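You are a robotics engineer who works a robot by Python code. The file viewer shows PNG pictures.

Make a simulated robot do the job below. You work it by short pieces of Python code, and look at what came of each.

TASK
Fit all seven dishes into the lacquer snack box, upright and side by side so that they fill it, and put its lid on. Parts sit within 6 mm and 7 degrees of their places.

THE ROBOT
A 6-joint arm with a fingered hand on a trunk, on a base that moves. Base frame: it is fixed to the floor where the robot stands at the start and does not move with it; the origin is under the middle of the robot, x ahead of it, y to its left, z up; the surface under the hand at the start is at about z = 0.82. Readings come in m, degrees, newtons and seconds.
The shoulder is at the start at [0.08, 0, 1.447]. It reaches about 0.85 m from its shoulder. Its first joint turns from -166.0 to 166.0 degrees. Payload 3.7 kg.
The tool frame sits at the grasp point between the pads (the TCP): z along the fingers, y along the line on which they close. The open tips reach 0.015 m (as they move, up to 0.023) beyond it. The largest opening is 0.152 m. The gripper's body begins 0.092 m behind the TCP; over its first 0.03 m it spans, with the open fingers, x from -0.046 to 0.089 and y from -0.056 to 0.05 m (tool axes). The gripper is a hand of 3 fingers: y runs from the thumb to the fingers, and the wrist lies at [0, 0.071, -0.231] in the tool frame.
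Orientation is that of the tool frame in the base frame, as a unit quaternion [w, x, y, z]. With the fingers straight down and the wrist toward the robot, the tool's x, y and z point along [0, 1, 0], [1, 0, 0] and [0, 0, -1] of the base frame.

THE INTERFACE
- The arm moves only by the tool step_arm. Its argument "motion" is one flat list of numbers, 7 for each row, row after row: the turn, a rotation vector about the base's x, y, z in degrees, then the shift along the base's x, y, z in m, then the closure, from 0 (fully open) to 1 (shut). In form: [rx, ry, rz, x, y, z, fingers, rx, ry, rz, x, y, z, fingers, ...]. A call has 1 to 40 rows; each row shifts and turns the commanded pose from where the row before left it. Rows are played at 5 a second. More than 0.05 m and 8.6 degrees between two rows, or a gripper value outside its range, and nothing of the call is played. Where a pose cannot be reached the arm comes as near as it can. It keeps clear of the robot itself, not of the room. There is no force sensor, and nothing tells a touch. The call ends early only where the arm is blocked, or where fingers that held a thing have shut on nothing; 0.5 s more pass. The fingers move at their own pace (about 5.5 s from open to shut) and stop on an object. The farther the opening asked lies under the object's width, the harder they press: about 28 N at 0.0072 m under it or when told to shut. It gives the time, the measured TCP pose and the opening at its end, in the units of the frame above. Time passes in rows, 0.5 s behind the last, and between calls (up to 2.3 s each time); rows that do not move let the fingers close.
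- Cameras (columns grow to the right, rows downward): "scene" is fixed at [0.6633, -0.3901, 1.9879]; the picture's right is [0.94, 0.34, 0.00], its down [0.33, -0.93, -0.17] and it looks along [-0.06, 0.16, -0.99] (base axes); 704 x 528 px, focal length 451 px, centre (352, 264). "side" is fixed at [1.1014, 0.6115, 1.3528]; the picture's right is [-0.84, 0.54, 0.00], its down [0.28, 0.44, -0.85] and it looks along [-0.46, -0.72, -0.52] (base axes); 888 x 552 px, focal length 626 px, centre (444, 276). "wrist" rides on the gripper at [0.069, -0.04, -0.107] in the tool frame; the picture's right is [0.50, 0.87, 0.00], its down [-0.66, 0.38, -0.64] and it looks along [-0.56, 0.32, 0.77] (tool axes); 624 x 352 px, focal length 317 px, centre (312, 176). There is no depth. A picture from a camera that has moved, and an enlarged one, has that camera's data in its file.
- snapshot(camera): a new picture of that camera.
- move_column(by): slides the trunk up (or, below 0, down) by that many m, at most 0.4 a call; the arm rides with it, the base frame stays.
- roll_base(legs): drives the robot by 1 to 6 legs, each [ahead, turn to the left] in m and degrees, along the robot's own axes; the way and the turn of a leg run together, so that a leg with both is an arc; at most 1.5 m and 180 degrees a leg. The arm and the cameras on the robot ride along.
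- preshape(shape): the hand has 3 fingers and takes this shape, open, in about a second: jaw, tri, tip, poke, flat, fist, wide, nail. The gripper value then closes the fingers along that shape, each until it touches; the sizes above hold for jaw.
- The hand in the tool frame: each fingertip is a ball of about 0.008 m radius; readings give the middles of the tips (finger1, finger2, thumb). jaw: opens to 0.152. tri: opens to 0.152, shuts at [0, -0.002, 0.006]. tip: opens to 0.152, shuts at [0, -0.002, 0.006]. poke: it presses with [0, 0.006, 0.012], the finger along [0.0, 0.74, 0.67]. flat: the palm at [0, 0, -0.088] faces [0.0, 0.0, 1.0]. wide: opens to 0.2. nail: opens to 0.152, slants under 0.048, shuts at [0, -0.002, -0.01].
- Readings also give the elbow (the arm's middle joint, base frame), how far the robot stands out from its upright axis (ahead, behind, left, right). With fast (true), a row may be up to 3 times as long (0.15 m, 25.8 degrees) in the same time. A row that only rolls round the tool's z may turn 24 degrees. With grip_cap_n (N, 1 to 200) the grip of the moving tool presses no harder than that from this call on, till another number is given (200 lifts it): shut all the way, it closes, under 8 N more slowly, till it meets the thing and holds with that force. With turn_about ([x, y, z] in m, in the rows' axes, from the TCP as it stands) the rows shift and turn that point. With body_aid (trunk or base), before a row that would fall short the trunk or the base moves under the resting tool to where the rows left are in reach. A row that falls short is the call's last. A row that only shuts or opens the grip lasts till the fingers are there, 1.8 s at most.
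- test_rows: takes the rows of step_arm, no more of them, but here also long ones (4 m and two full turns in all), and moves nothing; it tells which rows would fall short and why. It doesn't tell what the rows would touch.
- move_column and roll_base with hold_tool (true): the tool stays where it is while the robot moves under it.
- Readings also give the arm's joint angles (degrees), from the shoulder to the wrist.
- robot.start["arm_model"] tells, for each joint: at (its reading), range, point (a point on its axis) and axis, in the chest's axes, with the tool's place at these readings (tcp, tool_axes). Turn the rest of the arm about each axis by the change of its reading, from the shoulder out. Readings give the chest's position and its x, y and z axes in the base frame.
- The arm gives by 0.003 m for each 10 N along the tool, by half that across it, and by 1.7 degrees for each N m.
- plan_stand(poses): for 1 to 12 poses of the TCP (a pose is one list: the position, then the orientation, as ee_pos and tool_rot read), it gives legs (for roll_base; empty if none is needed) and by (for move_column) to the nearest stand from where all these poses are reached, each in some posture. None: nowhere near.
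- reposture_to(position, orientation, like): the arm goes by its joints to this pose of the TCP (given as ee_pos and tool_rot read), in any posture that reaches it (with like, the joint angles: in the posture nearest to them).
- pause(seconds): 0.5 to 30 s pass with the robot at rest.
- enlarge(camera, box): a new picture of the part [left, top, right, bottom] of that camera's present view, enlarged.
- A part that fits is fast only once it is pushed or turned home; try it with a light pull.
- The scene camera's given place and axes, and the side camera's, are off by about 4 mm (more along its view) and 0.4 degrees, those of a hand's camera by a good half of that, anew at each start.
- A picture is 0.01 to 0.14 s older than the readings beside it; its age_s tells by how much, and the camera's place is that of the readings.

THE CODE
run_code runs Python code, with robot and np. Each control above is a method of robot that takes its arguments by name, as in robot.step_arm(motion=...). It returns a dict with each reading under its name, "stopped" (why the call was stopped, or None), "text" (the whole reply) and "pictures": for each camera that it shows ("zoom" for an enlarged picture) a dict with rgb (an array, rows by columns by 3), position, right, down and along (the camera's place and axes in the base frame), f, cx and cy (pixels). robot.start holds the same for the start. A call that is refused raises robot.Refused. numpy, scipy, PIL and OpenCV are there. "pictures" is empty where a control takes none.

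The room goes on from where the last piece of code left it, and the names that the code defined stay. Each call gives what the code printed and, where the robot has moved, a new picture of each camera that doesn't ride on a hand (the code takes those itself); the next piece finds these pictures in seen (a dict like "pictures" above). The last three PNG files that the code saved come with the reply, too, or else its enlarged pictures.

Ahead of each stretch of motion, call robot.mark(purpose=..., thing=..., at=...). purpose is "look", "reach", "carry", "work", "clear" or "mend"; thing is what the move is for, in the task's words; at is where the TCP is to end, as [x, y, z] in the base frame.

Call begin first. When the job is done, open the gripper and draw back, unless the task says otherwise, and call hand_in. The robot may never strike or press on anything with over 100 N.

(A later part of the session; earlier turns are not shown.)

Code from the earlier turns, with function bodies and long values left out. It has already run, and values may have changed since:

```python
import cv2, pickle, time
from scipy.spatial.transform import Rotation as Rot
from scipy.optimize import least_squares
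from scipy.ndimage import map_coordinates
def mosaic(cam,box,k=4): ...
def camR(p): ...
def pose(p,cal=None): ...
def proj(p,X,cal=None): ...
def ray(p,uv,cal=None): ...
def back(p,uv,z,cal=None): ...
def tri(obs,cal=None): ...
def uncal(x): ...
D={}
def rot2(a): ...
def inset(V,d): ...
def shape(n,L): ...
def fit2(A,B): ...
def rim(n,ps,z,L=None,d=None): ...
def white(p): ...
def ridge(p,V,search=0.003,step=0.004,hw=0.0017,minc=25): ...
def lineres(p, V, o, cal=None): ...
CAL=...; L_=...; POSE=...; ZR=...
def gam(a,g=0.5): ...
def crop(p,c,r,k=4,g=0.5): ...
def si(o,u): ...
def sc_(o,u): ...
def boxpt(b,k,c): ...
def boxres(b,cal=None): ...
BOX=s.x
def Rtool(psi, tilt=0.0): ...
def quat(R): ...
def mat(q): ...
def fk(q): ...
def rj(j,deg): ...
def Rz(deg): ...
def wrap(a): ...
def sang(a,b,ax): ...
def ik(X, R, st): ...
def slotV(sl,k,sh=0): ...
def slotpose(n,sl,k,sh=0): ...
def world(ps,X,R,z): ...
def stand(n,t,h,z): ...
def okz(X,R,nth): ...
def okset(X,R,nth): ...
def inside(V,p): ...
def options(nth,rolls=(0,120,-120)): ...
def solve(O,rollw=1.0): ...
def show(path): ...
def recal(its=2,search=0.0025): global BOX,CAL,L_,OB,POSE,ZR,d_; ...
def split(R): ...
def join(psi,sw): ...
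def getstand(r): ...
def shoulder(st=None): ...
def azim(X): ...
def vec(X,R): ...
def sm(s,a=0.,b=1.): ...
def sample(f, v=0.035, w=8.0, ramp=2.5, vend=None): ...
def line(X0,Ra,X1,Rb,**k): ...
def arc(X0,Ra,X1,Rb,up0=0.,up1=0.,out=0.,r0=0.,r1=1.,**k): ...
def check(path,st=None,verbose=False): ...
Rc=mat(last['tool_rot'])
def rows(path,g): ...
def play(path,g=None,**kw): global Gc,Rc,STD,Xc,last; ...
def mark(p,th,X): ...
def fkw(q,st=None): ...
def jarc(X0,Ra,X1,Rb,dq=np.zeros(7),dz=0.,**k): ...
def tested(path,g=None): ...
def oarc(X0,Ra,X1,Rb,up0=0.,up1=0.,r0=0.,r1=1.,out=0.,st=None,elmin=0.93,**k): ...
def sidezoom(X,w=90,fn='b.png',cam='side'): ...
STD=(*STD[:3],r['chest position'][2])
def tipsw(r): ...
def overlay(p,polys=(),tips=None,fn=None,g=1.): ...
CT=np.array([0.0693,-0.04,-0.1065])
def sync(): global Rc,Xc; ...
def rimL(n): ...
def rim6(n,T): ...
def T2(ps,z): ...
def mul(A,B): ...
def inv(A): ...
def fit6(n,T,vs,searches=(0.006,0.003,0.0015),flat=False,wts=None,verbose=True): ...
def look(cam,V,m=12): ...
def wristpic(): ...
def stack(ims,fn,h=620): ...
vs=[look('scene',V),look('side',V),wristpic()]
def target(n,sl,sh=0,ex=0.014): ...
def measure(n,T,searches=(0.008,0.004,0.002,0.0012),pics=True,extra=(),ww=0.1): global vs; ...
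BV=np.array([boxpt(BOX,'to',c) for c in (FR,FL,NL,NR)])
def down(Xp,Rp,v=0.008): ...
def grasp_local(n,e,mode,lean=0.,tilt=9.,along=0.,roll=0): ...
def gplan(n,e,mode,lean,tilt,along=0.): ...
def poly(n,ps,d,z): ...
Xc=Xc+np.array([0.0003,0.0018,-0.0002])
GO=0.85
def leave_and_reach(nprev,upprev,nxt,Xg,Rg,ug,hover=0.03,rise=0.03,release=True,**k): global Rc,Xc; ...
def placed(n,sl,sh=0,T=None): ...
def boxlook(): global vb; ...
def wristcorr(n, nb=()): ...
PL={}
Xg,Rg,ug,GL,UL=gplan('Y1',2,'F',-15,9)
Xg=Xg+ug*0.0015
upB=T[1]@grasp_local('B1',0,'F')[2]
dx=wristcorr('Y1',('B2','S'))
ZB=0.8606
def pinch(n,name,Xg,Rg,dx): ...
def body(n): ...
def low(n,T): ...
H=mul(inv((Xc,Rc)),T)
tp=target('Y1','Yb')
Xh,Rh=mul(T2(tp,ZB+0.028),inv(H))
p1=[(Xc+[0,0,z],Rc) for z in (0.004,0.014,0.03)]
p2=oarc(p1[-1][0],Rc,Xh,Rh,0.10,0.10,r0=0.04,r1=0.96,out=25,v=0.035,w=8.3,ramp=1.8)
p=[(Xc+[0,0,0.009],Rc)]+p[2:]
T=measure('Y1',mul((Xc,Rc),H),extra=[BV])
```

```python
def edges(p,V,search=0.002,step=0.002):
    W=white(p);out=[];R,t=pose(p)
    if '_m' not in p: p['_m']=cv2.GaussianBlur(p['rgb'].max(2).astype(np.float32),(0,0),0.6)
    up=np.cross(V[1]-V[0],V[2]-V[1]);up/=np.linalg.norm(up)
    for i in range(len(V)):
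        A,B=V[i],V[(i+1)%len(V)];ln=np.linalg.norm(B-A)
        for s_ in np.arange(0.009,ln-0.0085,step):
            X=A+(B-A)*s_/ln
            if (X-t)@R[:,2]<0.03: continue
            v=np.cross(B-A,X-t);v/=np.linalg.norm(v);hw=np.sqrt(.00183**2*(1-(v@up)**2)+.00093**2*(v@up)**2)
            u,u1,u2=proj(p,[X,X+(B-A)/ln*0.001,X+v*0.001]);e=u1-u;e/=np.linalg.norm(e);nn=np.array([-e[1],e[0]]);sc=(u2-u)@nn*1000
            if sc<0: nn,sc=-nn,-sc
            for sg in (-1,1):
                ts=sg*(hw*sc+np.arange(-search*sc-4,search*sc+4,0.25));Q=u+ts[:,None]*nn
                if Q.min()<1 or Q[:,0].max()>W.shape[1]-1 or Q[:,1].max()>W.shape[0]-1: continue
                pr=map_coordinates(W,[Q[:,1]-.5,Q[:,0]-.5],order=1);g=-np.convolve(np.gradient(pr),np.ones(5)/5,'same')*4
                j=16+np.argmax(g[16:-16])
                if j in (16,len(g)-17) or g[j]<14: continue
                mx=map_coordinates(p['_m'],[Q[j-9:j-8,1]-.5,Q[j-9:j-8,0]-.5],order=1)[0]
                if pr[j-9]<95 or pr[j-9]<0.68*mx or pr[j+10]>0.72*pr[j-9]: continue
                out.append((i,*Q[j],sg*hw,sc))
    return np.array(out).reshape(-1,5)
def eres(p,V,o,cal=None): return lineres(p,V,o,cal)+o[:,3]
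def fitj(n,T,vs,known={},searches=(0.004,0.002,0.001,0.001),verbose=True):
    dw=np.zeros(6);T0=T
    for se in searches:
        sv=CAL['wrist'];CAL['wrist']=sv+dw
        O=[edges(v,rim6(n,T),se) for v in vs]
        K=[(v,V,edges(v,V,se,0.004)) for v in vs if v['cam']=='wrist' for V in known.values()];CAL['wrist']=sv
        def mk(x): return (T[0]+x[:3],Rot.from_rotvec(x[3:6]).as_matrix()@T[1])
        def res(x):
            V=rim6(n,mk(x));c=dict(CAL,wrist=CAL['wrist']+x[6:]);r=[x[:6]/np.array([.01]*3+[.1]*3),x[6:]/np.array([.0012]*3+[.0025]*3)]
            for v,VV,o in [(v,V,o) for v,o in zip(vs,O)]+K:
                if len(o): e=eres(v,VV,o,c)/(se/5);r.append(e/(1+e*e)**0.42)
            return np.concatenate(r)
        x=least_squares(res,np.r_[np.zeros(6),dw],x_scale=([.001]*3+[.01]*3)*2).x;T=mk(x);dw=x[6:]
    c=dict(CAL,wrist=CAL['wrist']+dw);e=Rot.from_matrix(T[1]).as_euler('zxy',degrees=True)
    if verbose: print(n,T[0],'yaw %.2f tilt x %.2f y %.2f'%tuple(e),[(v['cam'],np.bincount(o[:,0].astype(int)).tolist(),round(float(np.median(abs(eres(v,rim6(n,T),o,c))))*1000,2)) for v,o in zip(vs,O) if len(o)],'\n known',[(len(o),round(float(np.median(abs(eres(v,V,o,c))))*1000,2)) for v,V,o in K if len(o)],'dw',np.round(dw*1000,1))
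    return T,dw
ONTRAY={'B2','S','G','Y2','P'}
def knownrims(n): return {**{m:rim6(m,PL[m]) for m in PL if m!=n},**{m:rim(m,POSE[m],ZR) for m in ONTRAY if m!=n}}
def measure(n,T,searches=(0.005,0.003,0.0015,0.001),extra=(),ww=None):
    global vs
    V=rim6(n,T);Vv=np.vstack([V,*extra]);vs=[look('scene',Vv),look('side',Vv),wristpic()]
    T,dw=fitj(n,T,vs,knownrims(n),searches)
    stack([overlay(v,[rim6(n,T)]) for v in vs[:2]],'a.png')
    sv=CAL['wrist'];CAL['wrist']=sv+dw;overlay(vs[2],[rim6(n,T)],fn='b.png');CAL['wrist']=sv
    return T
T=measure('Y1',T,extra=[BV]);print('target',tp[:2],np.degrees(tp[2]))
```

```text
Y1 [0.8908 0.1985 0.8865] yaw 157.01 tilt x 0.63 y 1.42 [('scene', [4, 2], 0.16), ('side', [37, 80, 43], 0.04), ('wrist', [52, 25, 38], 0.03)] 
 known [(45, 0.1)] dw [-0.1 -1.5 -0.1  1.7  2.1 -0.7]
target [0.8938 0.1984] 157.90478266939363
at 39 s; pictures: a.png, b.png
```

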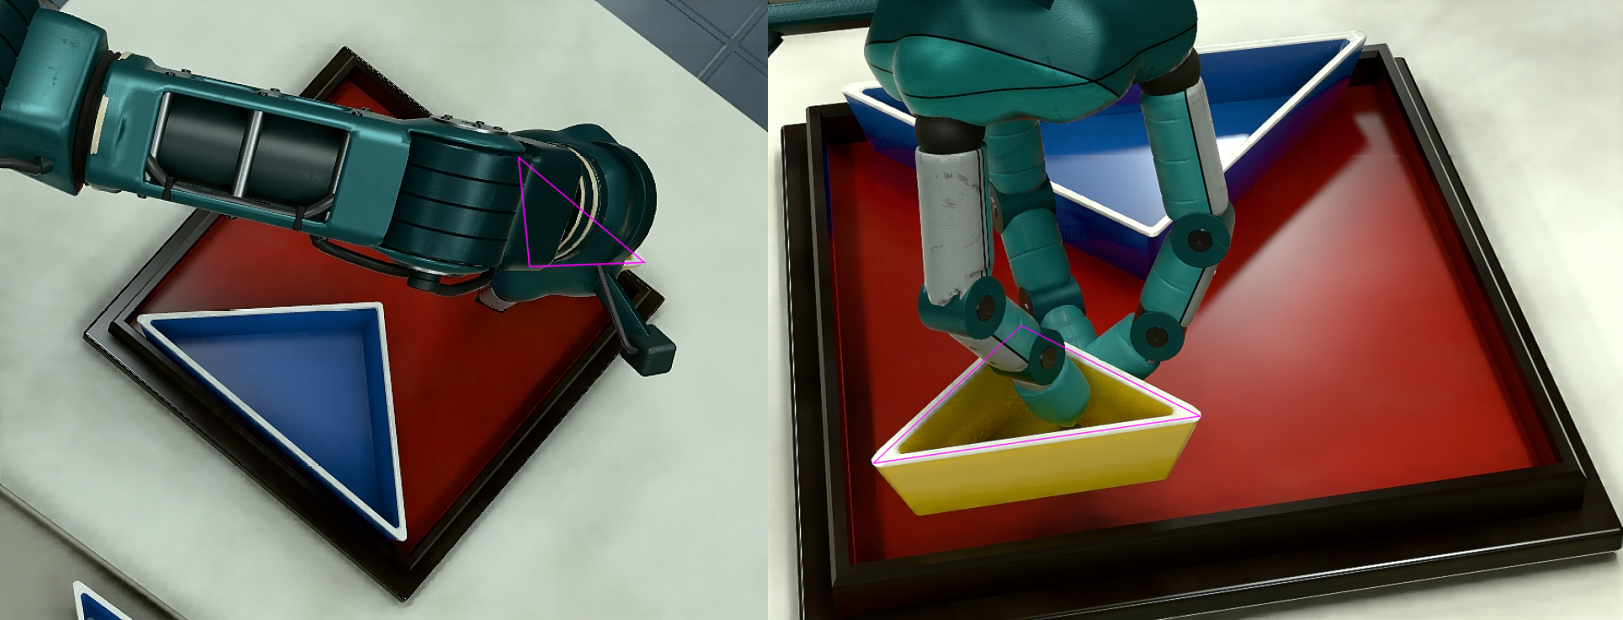

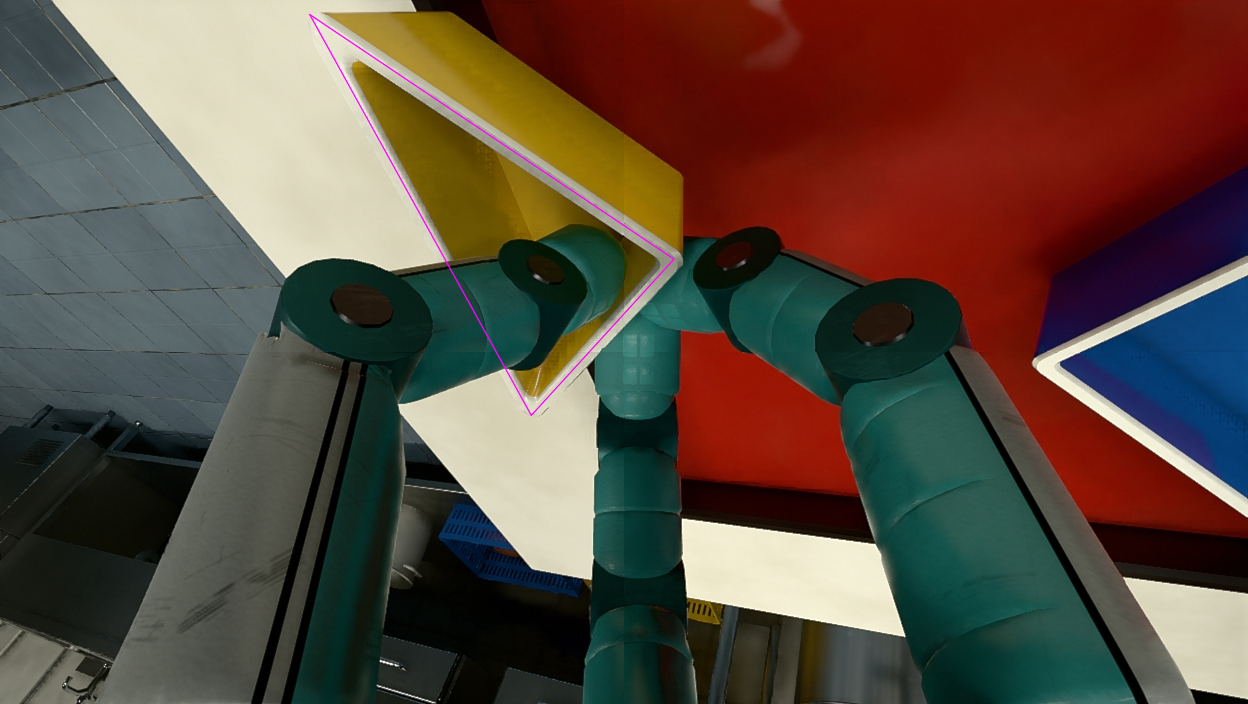

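```python
def lower(n,tp,dz=0.0003):
    global H,T
    H=mul(inv((Xc,Rc)),T);Xp,Rp=mul(T2(tp,ZB+dz),inv(H))
    p=down(Xp,Rp);check(p);play(p)
    T=measure(n,mul((Xc,Rc),H),(0.003,0.0015,0.001),extra=[BV])
    print('off target (box axes, mm)',np.round(rot2(-BOX[2])@(T[0][:2]-tp[:2])*1000,1),'yaw',round(wrap(Rot.from_matrix(T[1]).as_euler('zxy',degrees=True)[0]-np.degrees(tp[2])),2),'rim over seat',np.round((rim6(n,T)[:,2]-ZB)*1000,1))
lower('Y1',tp)
```

```text
6 rows; q5 33..35 q6 -60..-55 q7 153..158 dmax 0.576 elbow 1.074 z 0.859..0.885 maxstep 2
t 40.4 stopped None pos [0.8702, 0.1871, 0.8588] err mm [-1.4 -1.1 -0.3] deg [ 0.08 -0.    0.05] gap 0.0069 
 tips [[0.0049, 0.003, 0.0053], [-0.0064, 0.0026, 0.0028], [0.0001, -0.0118, 0.0051]] q [-16.6, 44.8, 0.0, 51.1, 35.0, -55.1, 153.2] chest z 1.2901
Y1 [0.8951 0.1978 0.8641] yaw 157.16 tilt x 0.24 y 0.07 [('scene', [6, 7], 0.21), ('side', [38, 80, 43], 0.05), ('wrist', [52, 25, 50], 0.03)] 
 known [(38, 0.09)] dw [-0.3 -0.7 -1.4  3.   2.7 -2. ]
off target (box axes, mm) [ 1.4 -0.1] yaw -0.75 rim over seat [3.4 3.4 3.7]
at 40 s; pictures: scene, side, a.png, b.png
```

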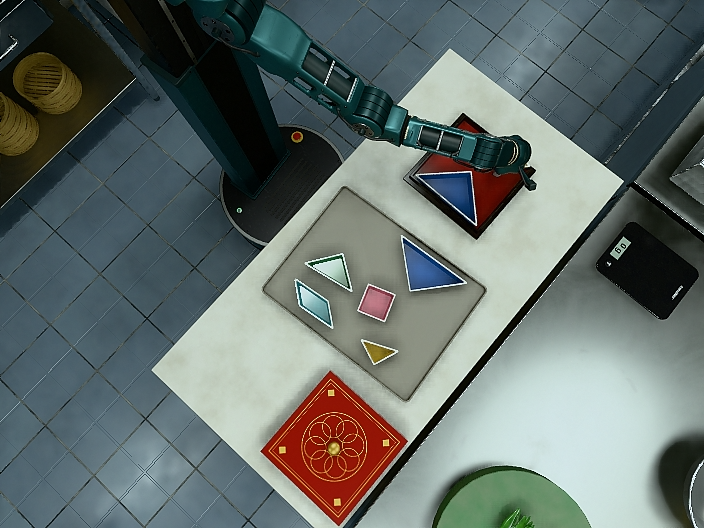

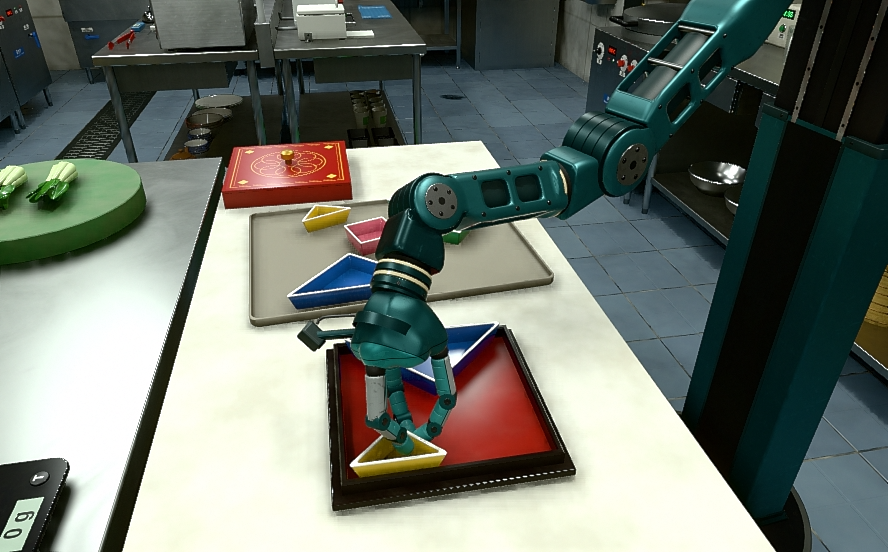

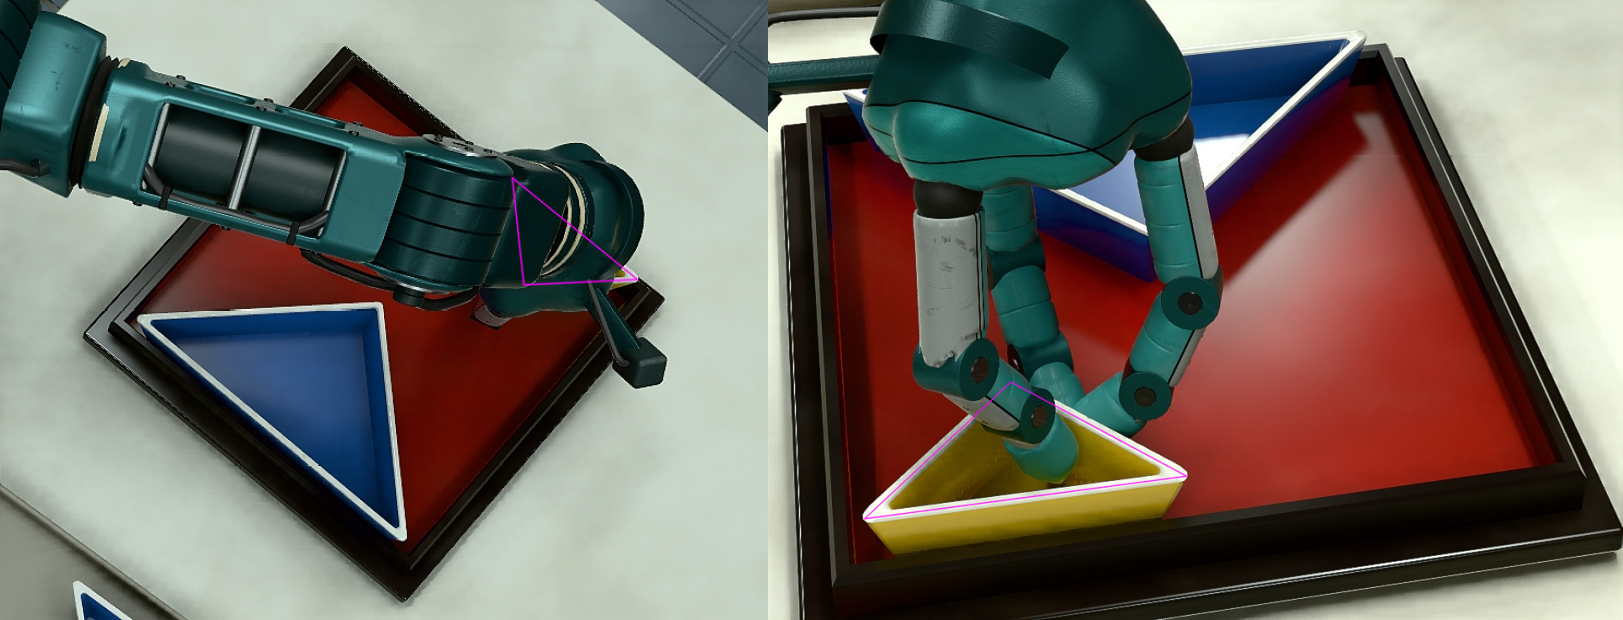

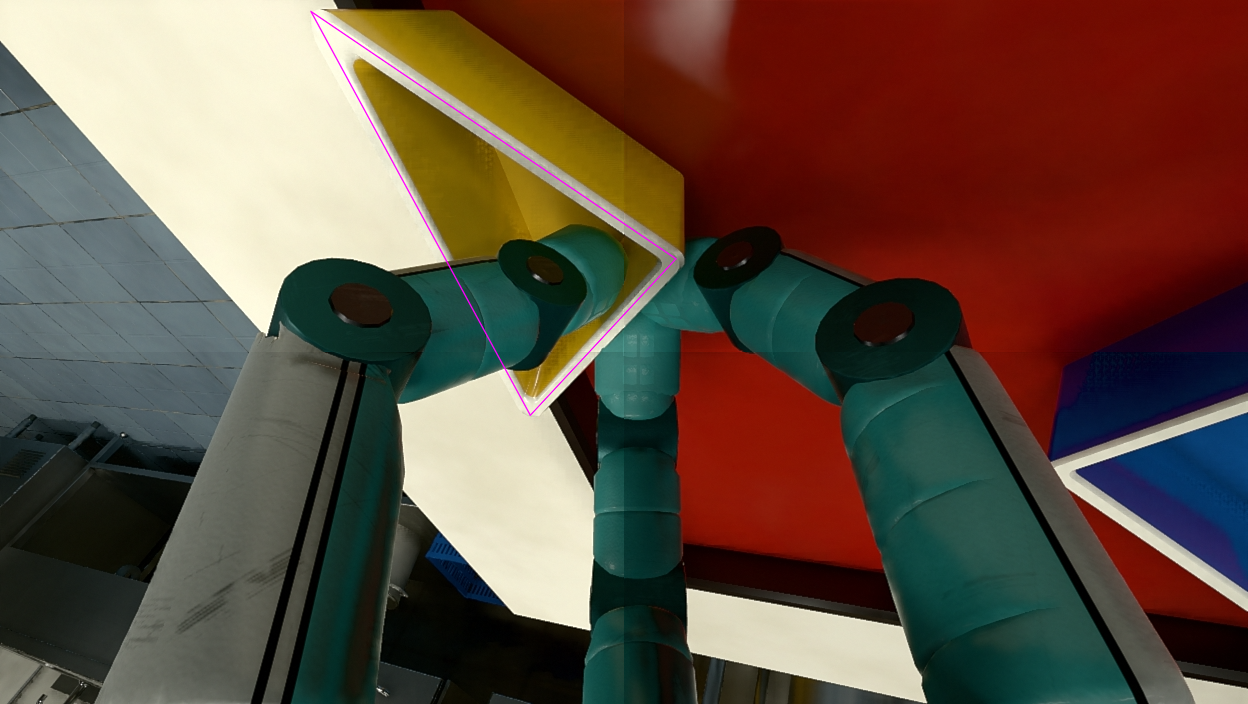

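```python
def settle(n,tp,dz=0.0002):
    global H,T
    H=mul(inv((Xc,Rc)),T);Xp,Rp=mul(T2(tp,ZB+dz),inv(H))
    play([(Xp,Rp)])
    T=measure(n,mul((Xc,Rc),H),(0.003,0.0015,0.001),extra=[BV])
    print('off target (box axes, mm)',np.round(rot2(-BOX[2])@(T[0][:2]-tp[:2])*1000,1),'yaw',round(wrap(Rot.from_matrix(T[1]).as_euler('zxy',degrees=True)[0]-np.degrees(tp[2])),2),'rim over seat',np.round((rim6(n,T)[:,2]-ZB)*1000,1))
settle('Y1',tp)
```

```text
t 41.3 stopped None pos [0.8696, 0.1883, 0.857] err mm [-0.9 -0.2  1.2] deg [ 0.16  0.19 -0.04] gap 0.0069 
 tips [[0.0056, 0.0026, 0.006], [-0.0064, 0.0026, 0.0028], [0.0001, -0.0118, 0.0051]] q [-16.7, 44.8, 0.0, 50.5, 35.5, -55.0, 152.1] chest z 1.2901
Y1 [0.8939 0.1983 0.8615] yaw 157.70 tilt x 0.62 y 0.29 [('scene', [6, 5], 0.12), ('side', [37, 80, 43], 0.05), ('wrist', [52, 25, 48], 0.02)] 
 known [(39, 0.11)] dw [-0.4 -1.4 -1.1  3.1  3.3 -1.2]
off target (box axes, mm) [ 0.2 -0.1] yaw -0.21 rim over seat [0.6 0.6 1.5]
at 41 s; pictures: scene, side, a.png, b.png
```

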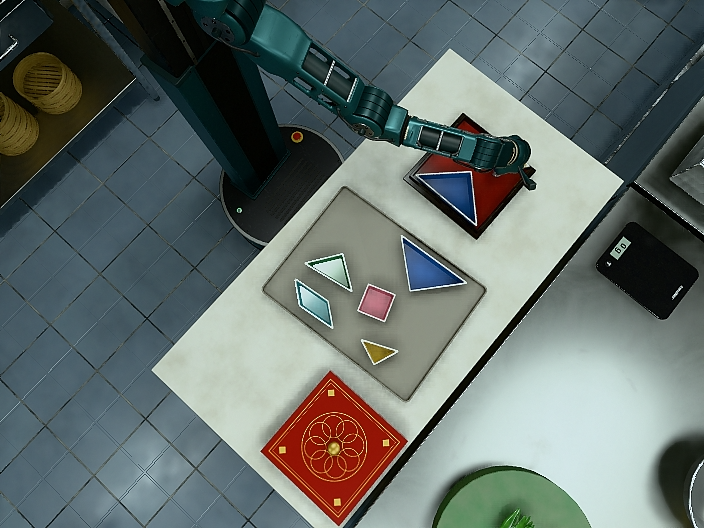

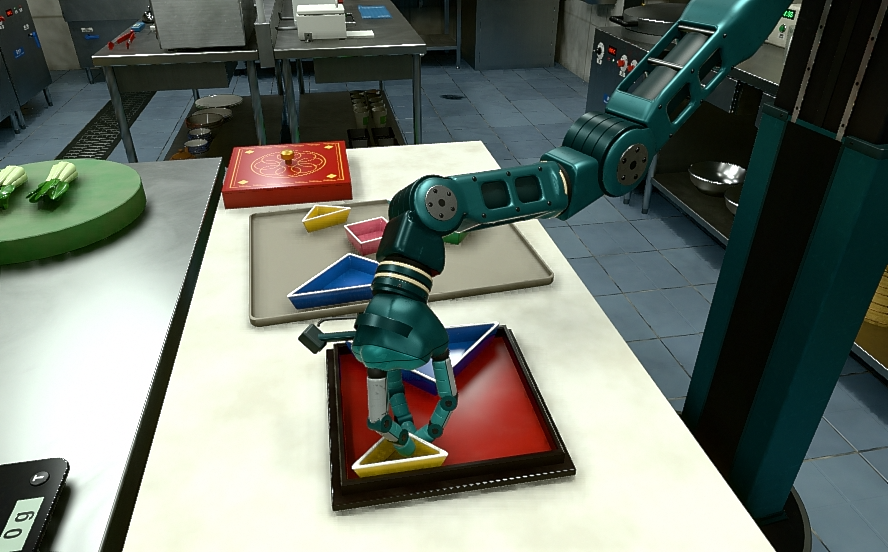

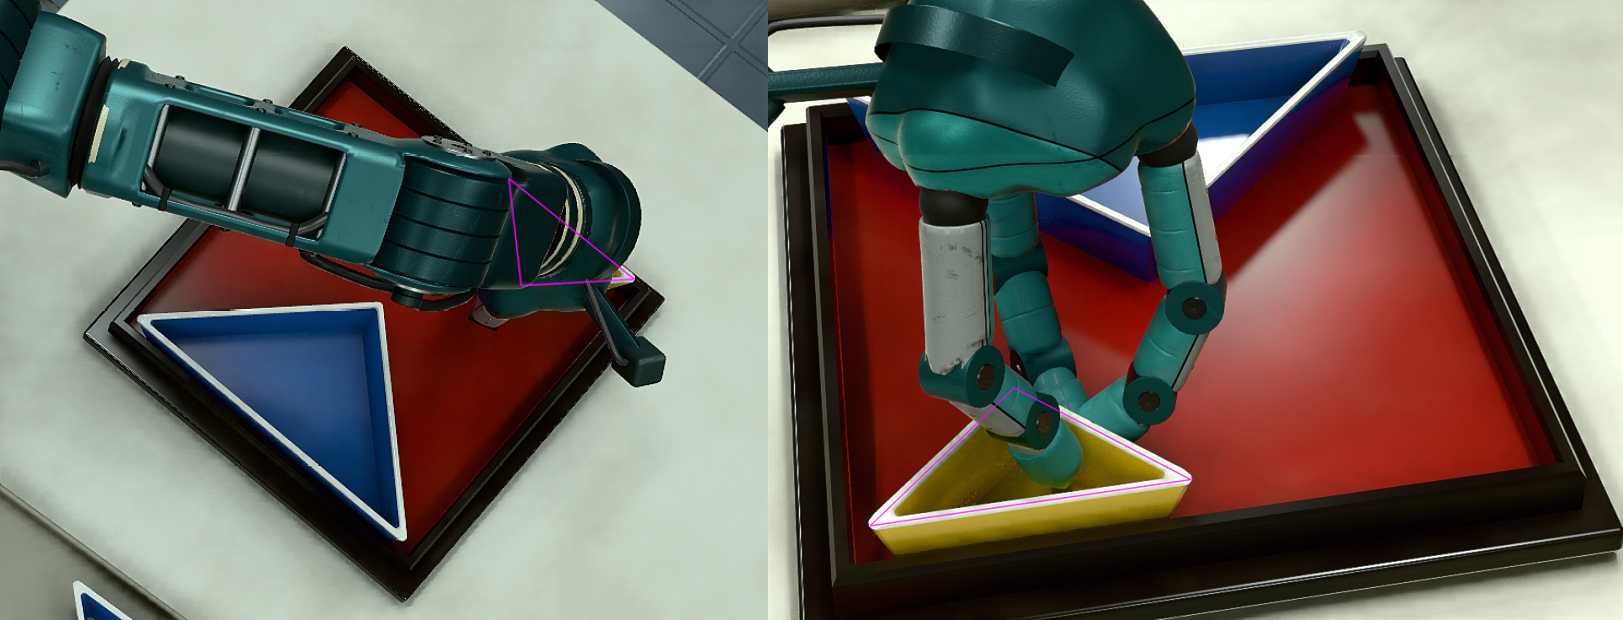

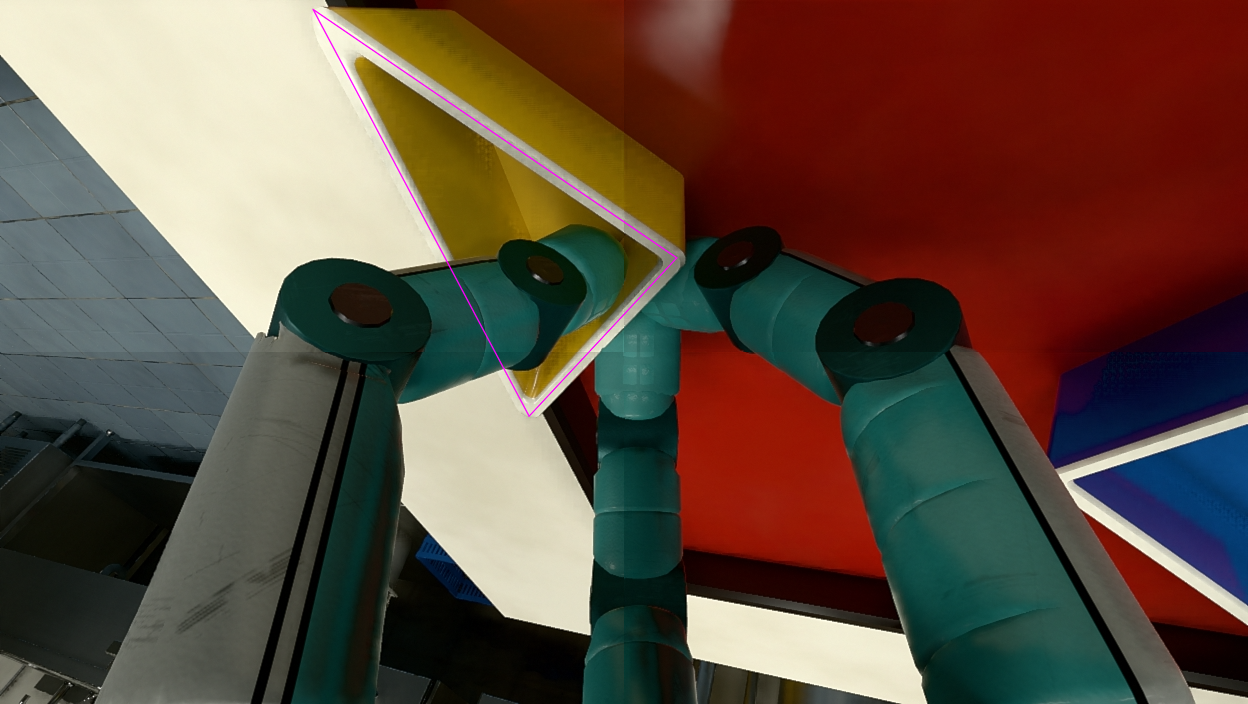

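```python
upP=T[1]@UL;Tprev=T
Xg,Rg,ug,GL,UL=gplan('B2',2,'F',-8,11,0.004)
leave_and_reach('small yellow triangular dish',upP,'second large blue triangular dish',Xg,Rg,ug)
boxlook();placed('B1','Br');placed('Y1','Yb',T=Tprev);stack([overlay(v,[rim6(n,PL[n]) for n in PL]) for v in vb],'a.png')
dx=wristcorr('B2',('S',))
```

```text
15 rows; q5 33..50 q6 -90..-56 q7 118..157 dmax 0.575 elbow 1.038 z 0.860..0.907 maxstep 6
every row is in reach
t 43.3 stopped None pos [0.8648, 0.1858, 0.8868] err mm [-2.  -0.8  1.3] deg [ 0.11  0.1  -0.12] gap 0.0222 
 tips [[0.0167, 0.01, 0.0051], [-0.0169, 0.0101, 0.0065], [0.0001, -0.0182, 0.0065]] q [-16.5, 43.7, 0.0, 59.0, 33.0, -61.2, 156.8] chest z 1.2901
t 46.3 stopped None pos [0.7234, -0.189, 0.8758] err mm [-2.  -2.2  0.7] deg [ 0.08 -0.14  0.15] gap 0.0222 
 tips [[0.0167, 0.01, 0.0051], [-0.0169, 0.0101, 0.0065], [0.0001, -0.0182, 0.0065]] q [27.2, 42.1, 0.0, 60.8, 50.3, -89.4, 117.2] chest z 1.2901
B1 off nominal (box axes, mm) [-1. -2.] yaw -0.36 rim z [0.8605 0.8608 0.8609]
Y1 off nominal (box axes, mm) [0.6 2.3] yaw 0.41 rim z [0.861  0.8607 0.8609]
seen offset mm [2.9 3.  1. ] {'B2': 95, 'S': 34}
at 46 s; pictures: scene, side, a.png, b.png
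```

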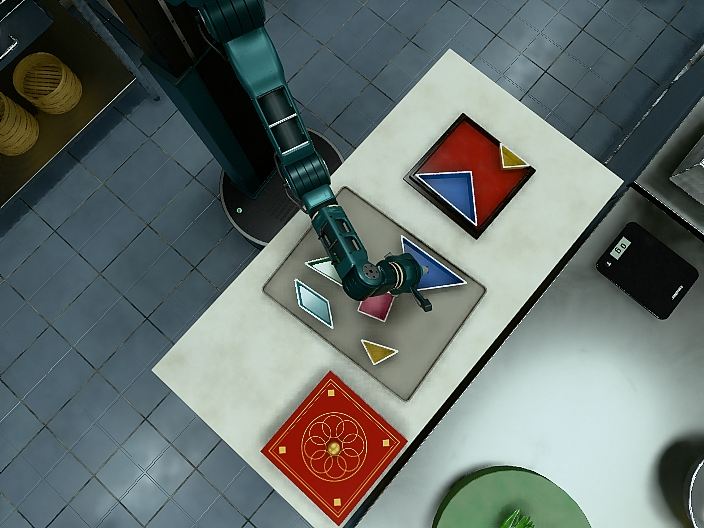

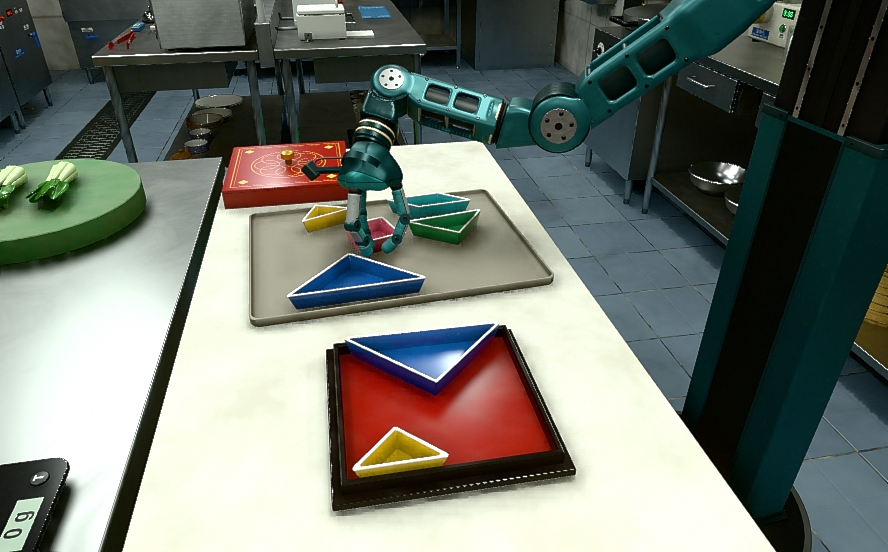

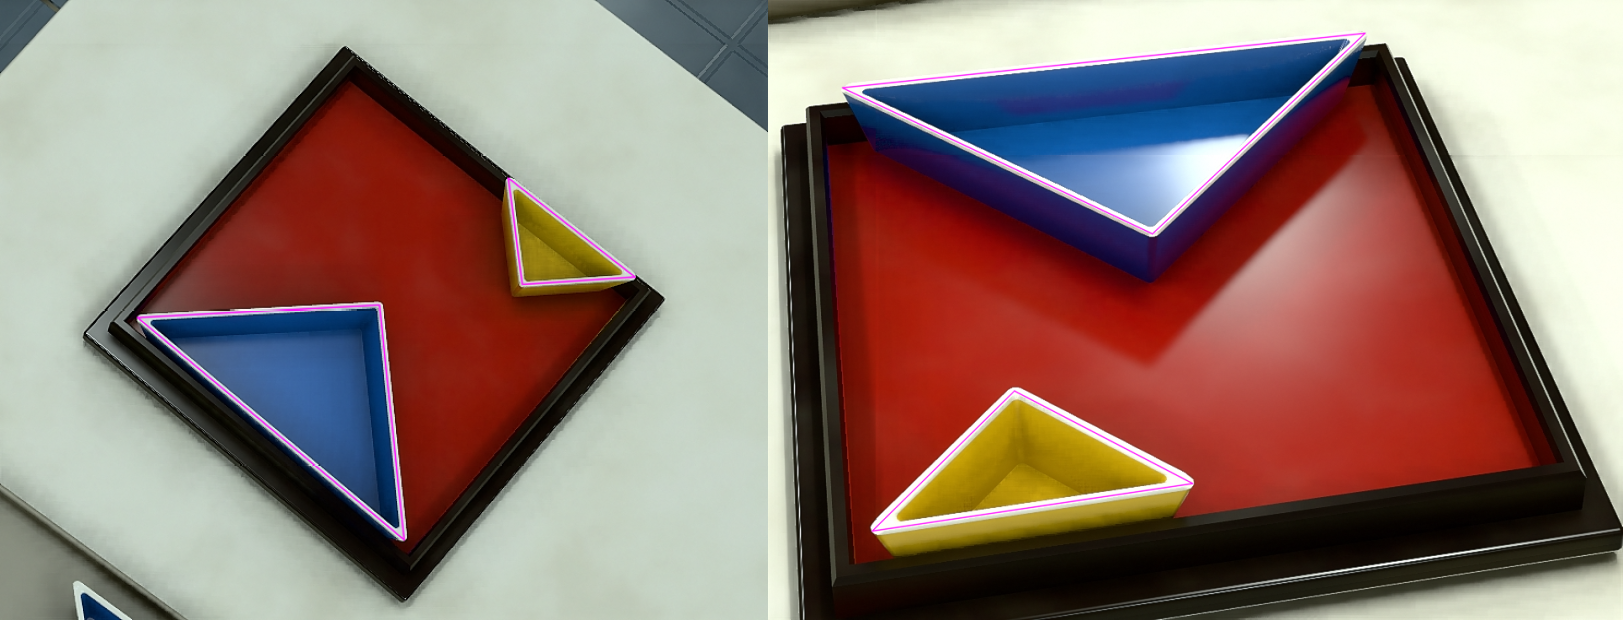

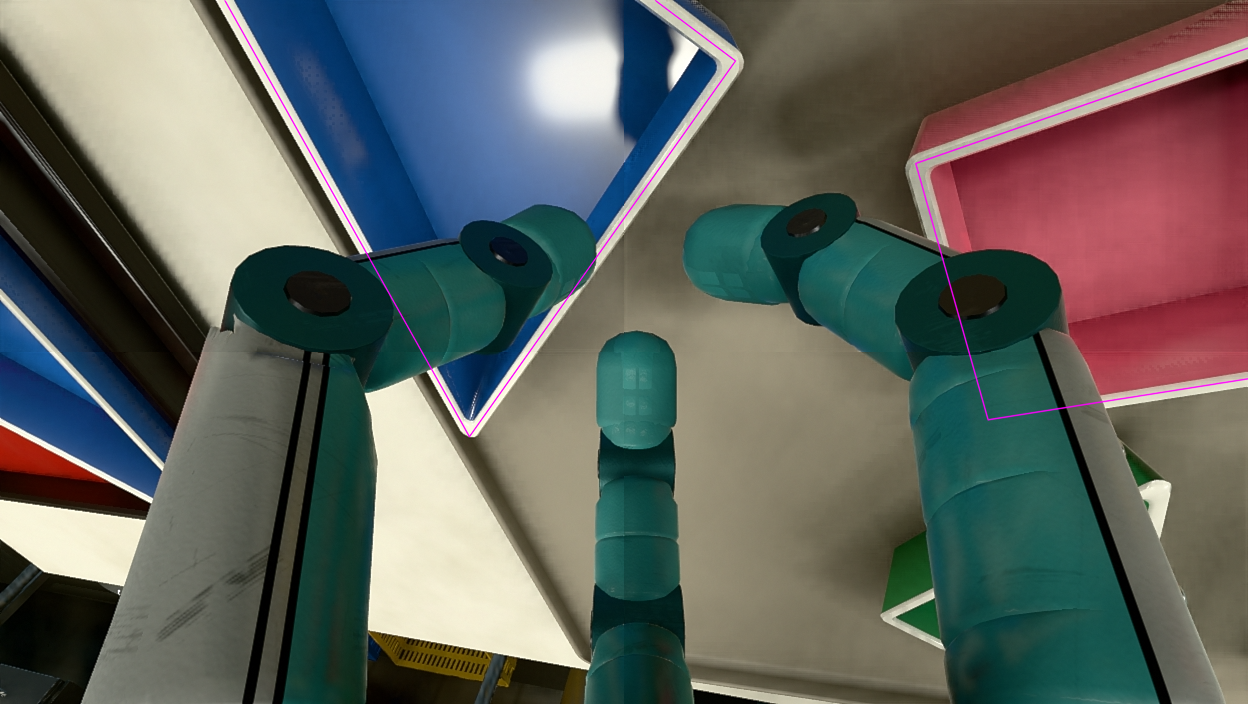

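```python
def pinch(n,name,Xg,Rg,dx):
    global Xc
    Xc=Xc-dx
    mark('reach',name,Xg)
    a=Xc.copy();base=Xg-a-dx
    p=[(a+dx*min(1,2.5*s)+base*s,Rg) for s in (0.15,0.45,0.75,0.93,1.0)]
    play(p+[p[-1]]*2,[GO]*len(p)+[1,1])
    print('was',POSE[n][:2],np.degrees(POSE[n][2]))
    return measure(n,T2(POSE[n],ZR),(0.005,0.003,0.0015,0.001))
T=pinch('B2','second large blue triangular dish',Xg,Rg,dx*0.9);ONTRAY.discard('B2')
H=mul(inv((Xc,Rc)),T)
tp=target('B2','Bt',ex=0.02);Xh,Rh=mul(T2(tp,ZB+0.045),inv(H))
p1=[(Xc+[0,0,z],Rc) for z in (0.008,0.03)]
p2=oarc(p1[-1][0],Rc,Xh,Rh,0.19,0.17,r0=0.05,r1=0.97,out=35,v=0.04,w=8.4,ramp=1.8);p=p1+p2;check(p)
for q in p[::2]: print(np.round(vec(*q),3),round(low('B2',mul(q,H)),3),np.round(ik(*q,STD)[0]),'dish tilt',round(np.degrees(np.arccos(mul(q,H)[1][2,2]))))
tested(p)
```

```text
t 49.8 stopped None pos [0.7295, -0.1839, 0.8462] err mm [0.4 1.  0.8] deg [0.04 0.02 0.16] gap 0.0068 
 tips [[0.0046, 0.0026, 0.0052], [-0.0053, 0.0026, 0.0027], [0.0001, -0.0115, 0.0062]] q [26.1, 42.1, 0.0, 54.7, 50.3, -84.8, 113.1] chest z 1.2901
was [ 0.7739 -0.1565] 162.25884269090957
B2 [ 0.7742 -0.1553  0.8513] yaw 162.09 tilt x -1.00 y 0.34 [('scene', [115, 190, 46], 0.1), ('side', [121, 190, 96], 0.1), ('wrist', [23, 83, 130], 0.04)] 
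 known [(69, 0.13), (20, 0.08), (34, 0.05)] dw [ 0.6  0.3  0.  -0.4  1.  -0. ]
43 rows; q5 -52..59 q6 -111..-86 q7 -101..124 dmax 0.566 elbow 0.998 z 0.853..1.022 maxstep 7
[   0.729   -0.185    0.853 -151.97    12.16    -6.028] 0.832 [ 26.  42.   0.  57.  50. -86. 114.] dish tilt 1
[   0.729   -0.184    0.892 -151.97    12.16    -6.028] 0.871 [ 26.  43.   0.  64.  50. -91. 120.] dish tilt 1
[   0.738   -0.167    0.946 -144.315    9.175  -10.788] 0.913 [ 25.  42.   0.  76.  53. -97. 121.] dish tilt 8
[   0.747   -0.151    0.968 -132.434    4.974  -18.303] 0.919 [  24.   39.    0.   85.   57. -100.  112.] dish tilt 19
[   0.756   -0.136    0.983 -120.103    1.174  -26.098] 0.917 [  22.   37.    0.   91.   59. -103.  101.] dish tilt 30
[   0.765   -0.121    0.994 -107.412   -2.113  -33.929] 0.914 [  20.   35.    0.   96.   59. -105.   89.] dish tilt 42
[  0.774  -0.106   1.002 -94.303  -4.823 -41.612] 0.914 [  18.   33.    0.  100.   57. -108.   75.] dish tilt 52
[  0.783  -0.09    1.009 -80.679  -6.901 -48.934] 0.918 [  16.   31.    0.  104.   52. -110.   62.] dish tilt 62
[  0.792  -0.073   1.015 -66.434  -8.298 -55.617] 0.928 [  12.   29.    0.  107.   45. -111.   47.] dish tilt 70
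[  0.801  -0.055   1.018 -51.487  -8.977 -61.297] 0.939 [   8.   27.    0.  110.   36. -111.   34.] dish tilt 76
[  0.81   -0.036   1.021 -35.836  -8.946 -65.518] 0.911 [   3.   26.    0.  112.   25. -111.   20.] dish tilt 81
[  0.818  -0.017   1.022 -19.633  -8.292 -67.802] 0.887 [  -2.   26.    0.  113.   12. -110.    7.] dish tilt 82
[  0.825   0.003   1.022  -3.211  -7.212 -67.807] 0.871 [  -7.   26.    0.  113.   -1. -110.   -5.] dish tilt 80
[  0.83    0.023   1.02   13.005  -5.98  -65.5  ] 0.866 [ -13.   28.    0.  111.  -13. -111.  -17.] dish tilt 75
[  0.835   0.043   1.017  28.68   -4.863 -61.168] 0.872 [ -18.   30.    0.  108.  -25. -111.  -30.] dish tilt 67
[  0.839   0.061   1.012  43.667  -4.056 -55.258] 0.882 [ -22.   32.    0.  103.  -35. -111.  -44.] dish tilt 58
[  0.841   0.079   1.005  57.971  -3.667 -48.216] 0.897 [ -25.   35.    0.   98.  -43. -109.  -57.] dish tilt 48
[  0.843   0.095   0.997  71.676  -3.744 -40.413] 0.913 [ -28.   38.    0.   92.  -48. -107.  -70.] dish tilt 37
[  0.845   0.111   0.985  84.884  -4.297 -32.148] 0.927 [ -30.   40.    0.   85.  -51. -103.  -82.] dish tilt 26
[  0.847   0.127   0.97   97.661  -5.314 -23.68 ] 0.932 [-32.  43.   0.  77. -52. -99. -93.] dish tilt 14
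[  0.849   0.144   0.943 109.784  -6.736 -15.424] 0.92 [ -33.   46.    0.   67.  -51.  -94. -101.] dish tilt 4
[  0.85    0.152   0.899 113.821  -7.314 -12.661] 0.879 [-34.  47.   0.  56. -50. -87. -98.] dish tilt 0
every row is in reach
at 50 s; pictures: scene, side, a.png, b.png
```

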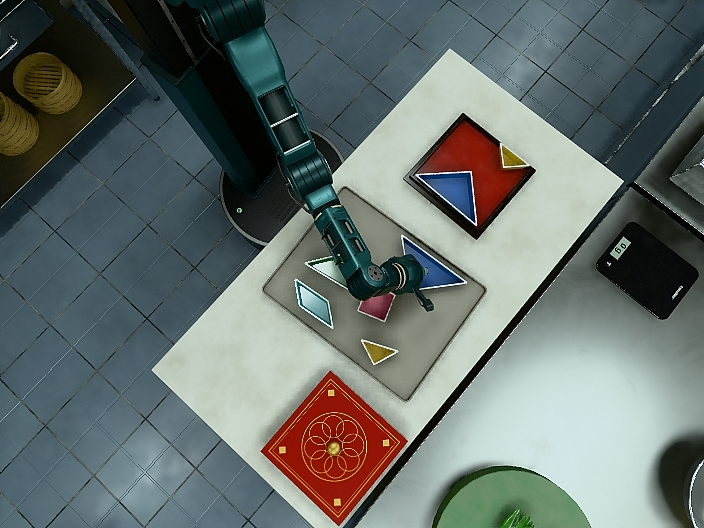

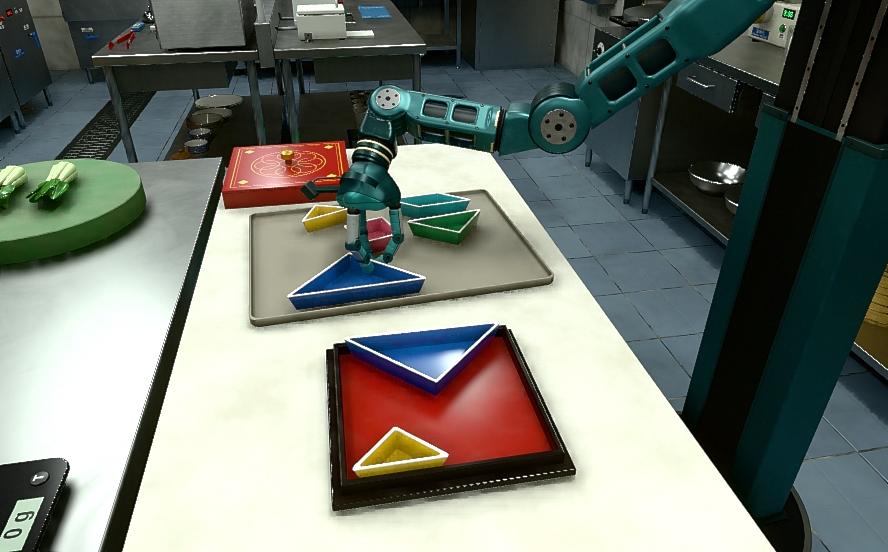

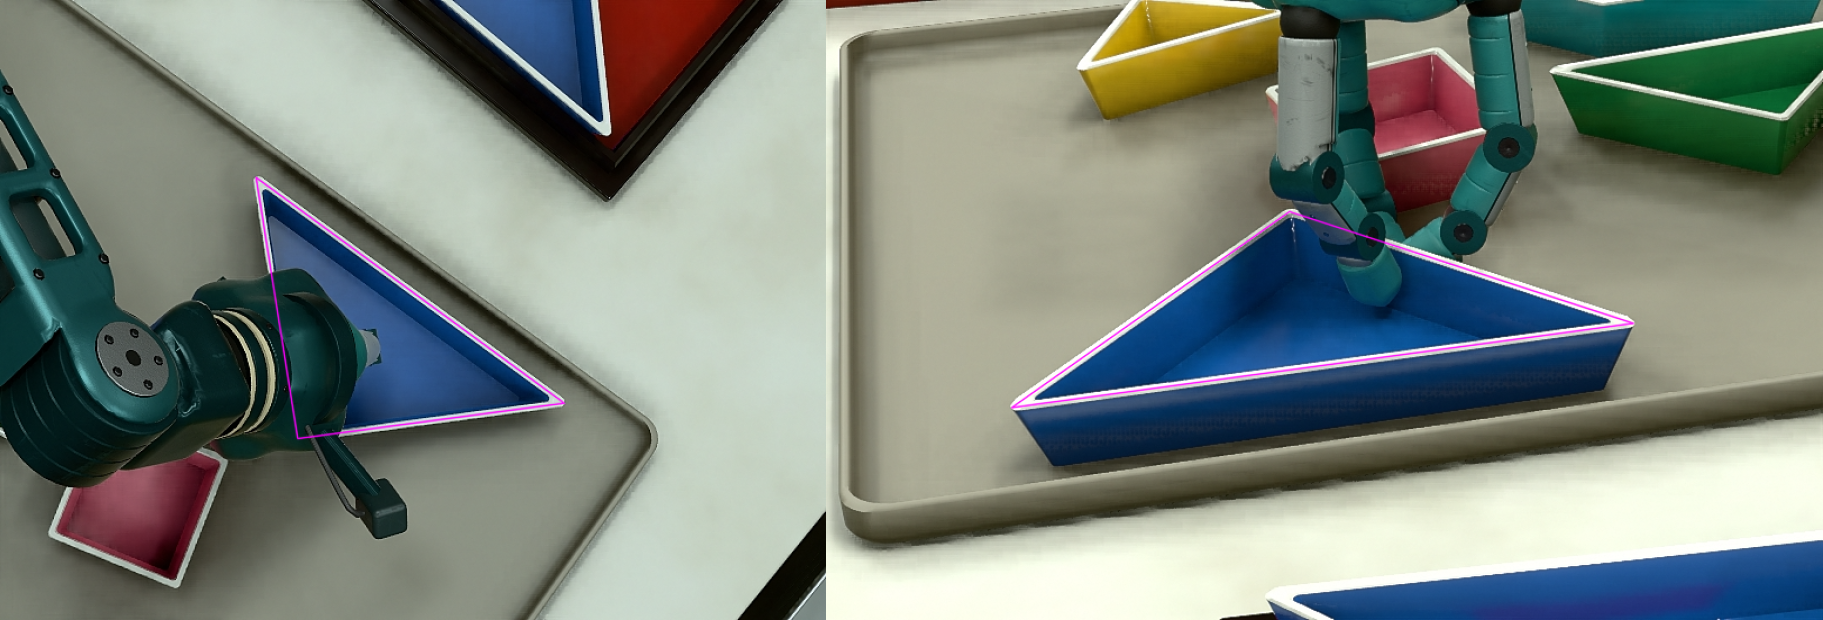

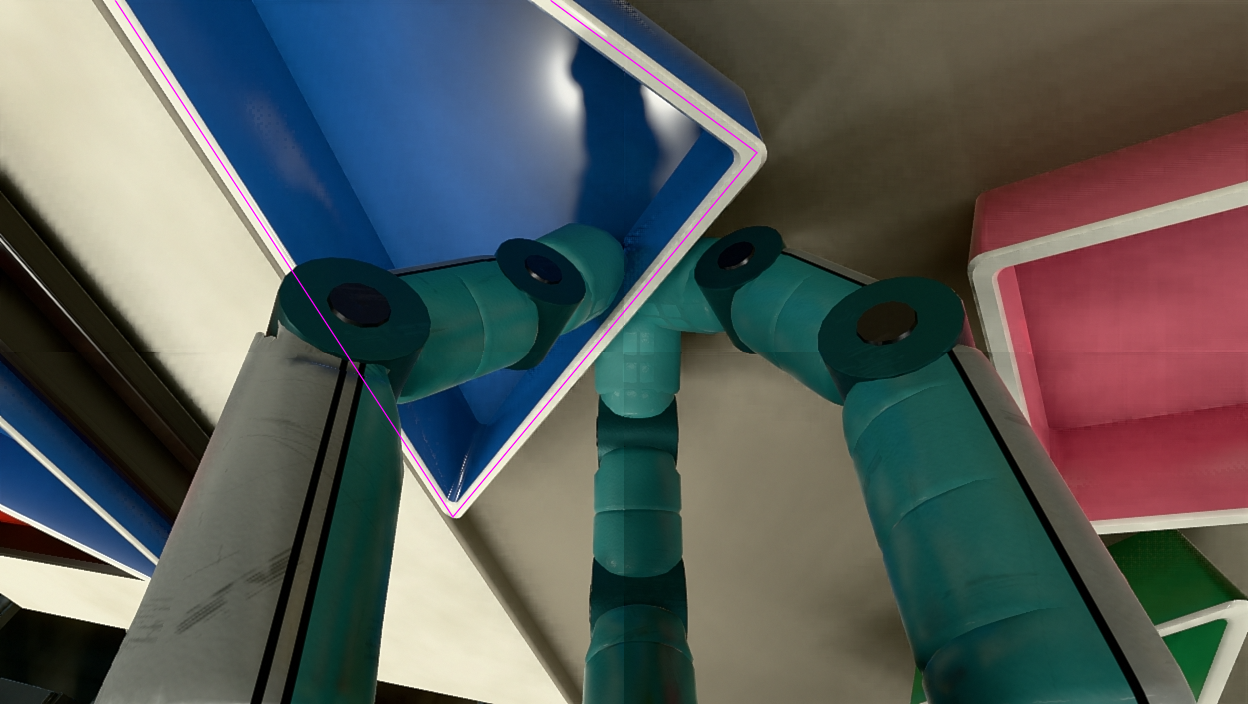

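```python
def oarc2(X0,Ra,X1,Rb,st,n,H,zclear,r0=0.,r1=1.,**k):
    a,b=vec(X0,Ra),vec(X1,Rb)
    def f(s,c):
        x=a+(b-a)*s
        e=np.sin(np.pi*s*np.arange(1,4))@c.reshape(3,3);az=np.radians(azim(x[:3]))
        x[4:]+=e[0]*10*np.array([np.sin(az),-np.cos(az)]);x[:2]+=e[1]*0.1*np.array([np.cos(az),np.sin(az)]);x[2]+=e[2]*0.03
        return x
    S=np.linspace(0,1,31)[1:-1]
    def res(c):
        r=[(c.reshape(3,3)*np.array([[1],[3],[5]])).ravel()*0.4]
        for s in S:
            x=f(s,c);R=join(x[3],x[4:]);q,d,el=ik(x[:3],R,st)
            r.append([max(0,d-0.598)*1000,0 if q is None else max(0,-111-q[5]),max(0,zclear-low(n,mul((x[:3],R),H)))*300])
        return np.concatenate(r)
    c=np.zeros(9);c[0]=2;c[1]=-.8;c=least_squares(res,c,max_nfev=60).x
    return sample(lambda s:f(s,c),**k)
UPB=0.14;st2=(*STD[:3],STD[3]+UPB)
p=oarc2(Xc+[0,0,UPB],Rc,Xh+[0,0,UPB],Rh,st2,'B2',H,0.90,v=0.04,w=8.4,ramp=2);check(p,st2)
for q in p[::2]: print(np.round(vec(*q),3),round(low('B2',mul(q,H)),3),np.round(ik(*q,st2)[0]),'dish tilt',round(np.degrees(np.arccos(mul(q,H)[1][2,2]))))
```

```text
36 rows; q5 -50..53 q6 -111..-86 q7 -98..111 dmax 0.592 elbow 1.200 z 0.986..1.039 maxstep 7
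[   0.731   -0.182    0.986 -149.323   11.744   -6.484] 0.962 [ 26.  42.   0.  55.  51. -86. 111.] dish tilt 2
[   0.743   -0.167    0.987 -135.337    9.638   -8.926] 0.953 [ 24.  43.   0.  53.  53. -90.  98.] dish tilt 8
[   0.757   -0.151    0.988 -120.199    7.564  -11.571] 0.944 [ 22.  45.   0.  50.  53. -95.  84.] dish tilt 15
[   0.77    -0.134    0.989 -105.019    5.726  -14.14 ] 0.935 [ 19.  46.   0.  47.  50. -99.  71.] dish tilt 21
[  0.784  -0.116   0.99  -89.775   4.137 -16.551] 0.93 [  16.   48.    0.   45.   46. -103.   58.] dish tilt 26
[  0.797  -0.098   0.992 -74.453   2.798 -18.72 ] 0.928 [  12.   50.    0.   42.   40. -106.   46.] dish tilt 31
[  0.809  -0.078   0.994 -59.045   1.694 -20.569] 0.931 [   8.   52.    0.   41.   32. -108.   34.] dish tilt 34
[  0.821  -0.058   0.996 -43.549   0.798 -22.031] 0.933 [   4.   53.    0.   40.   23. -110.   22.] dish tilt 37
[  0.831  -0.037   0.999 -27.975   0.068 -23.048] 0.921 [  -0.   53.    0.   40.   14. -111.   11.] dish tilt 38
[  0.839  -0.016   1.002 -12.341  -0.542 -23.583] 0.912 [  -5.   54.    0.   40.    4. -111.   -0.] dish tilt 37
[  0.845   0.006   1.005   3.327  -1.089 -23.618] 0.909 [  -9.   54.    0.   41.   -5. -111.  -11.] dish tilt 36
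[  0.848   0.028   1.009  19.     -1.629 -23.158] 0.913 [ -14.   53.    0.   43.  -15. -110.  -22.] dish tilt 33
[  0.851   0.05    1.013  34.654  -2.217 -22.232] 0.922 [ -18.   52.    0.   45.  -25. -109.  -34.] dish tilt 29
[  0.852   0.071   1.018  50.27   -2.901 -20.889] 0.937 [ -22.   51.    0.   46.  -33. -106.  -46.] dish tilt 25
[  0.852   0.092   1.023  65.837  -3.718 -19.199] 0.957 [ -25.   50.    0.   49.  -40. -103.  -58.] dish tilt 19
[  0.852   0.112   1.028  81.356  -4.695 -17.241] 0.978 [-29.  49.   0.  51. -46. -98. -70.] dish tilt 13
[  0.851   0.131   1.033  96.831  -5.846 -15.104] 0.998 [-31.  48.   0.  54. -49. -93. -83.] dish tilt 7
[  0.85    0.149   1.038 111.119  -7.067 -13.051] 1.016 [-33.  47.   0.  56. -50. -88. -96.] dish tilt 1
at 50 s; pictures: none, as the robot has not moved
```

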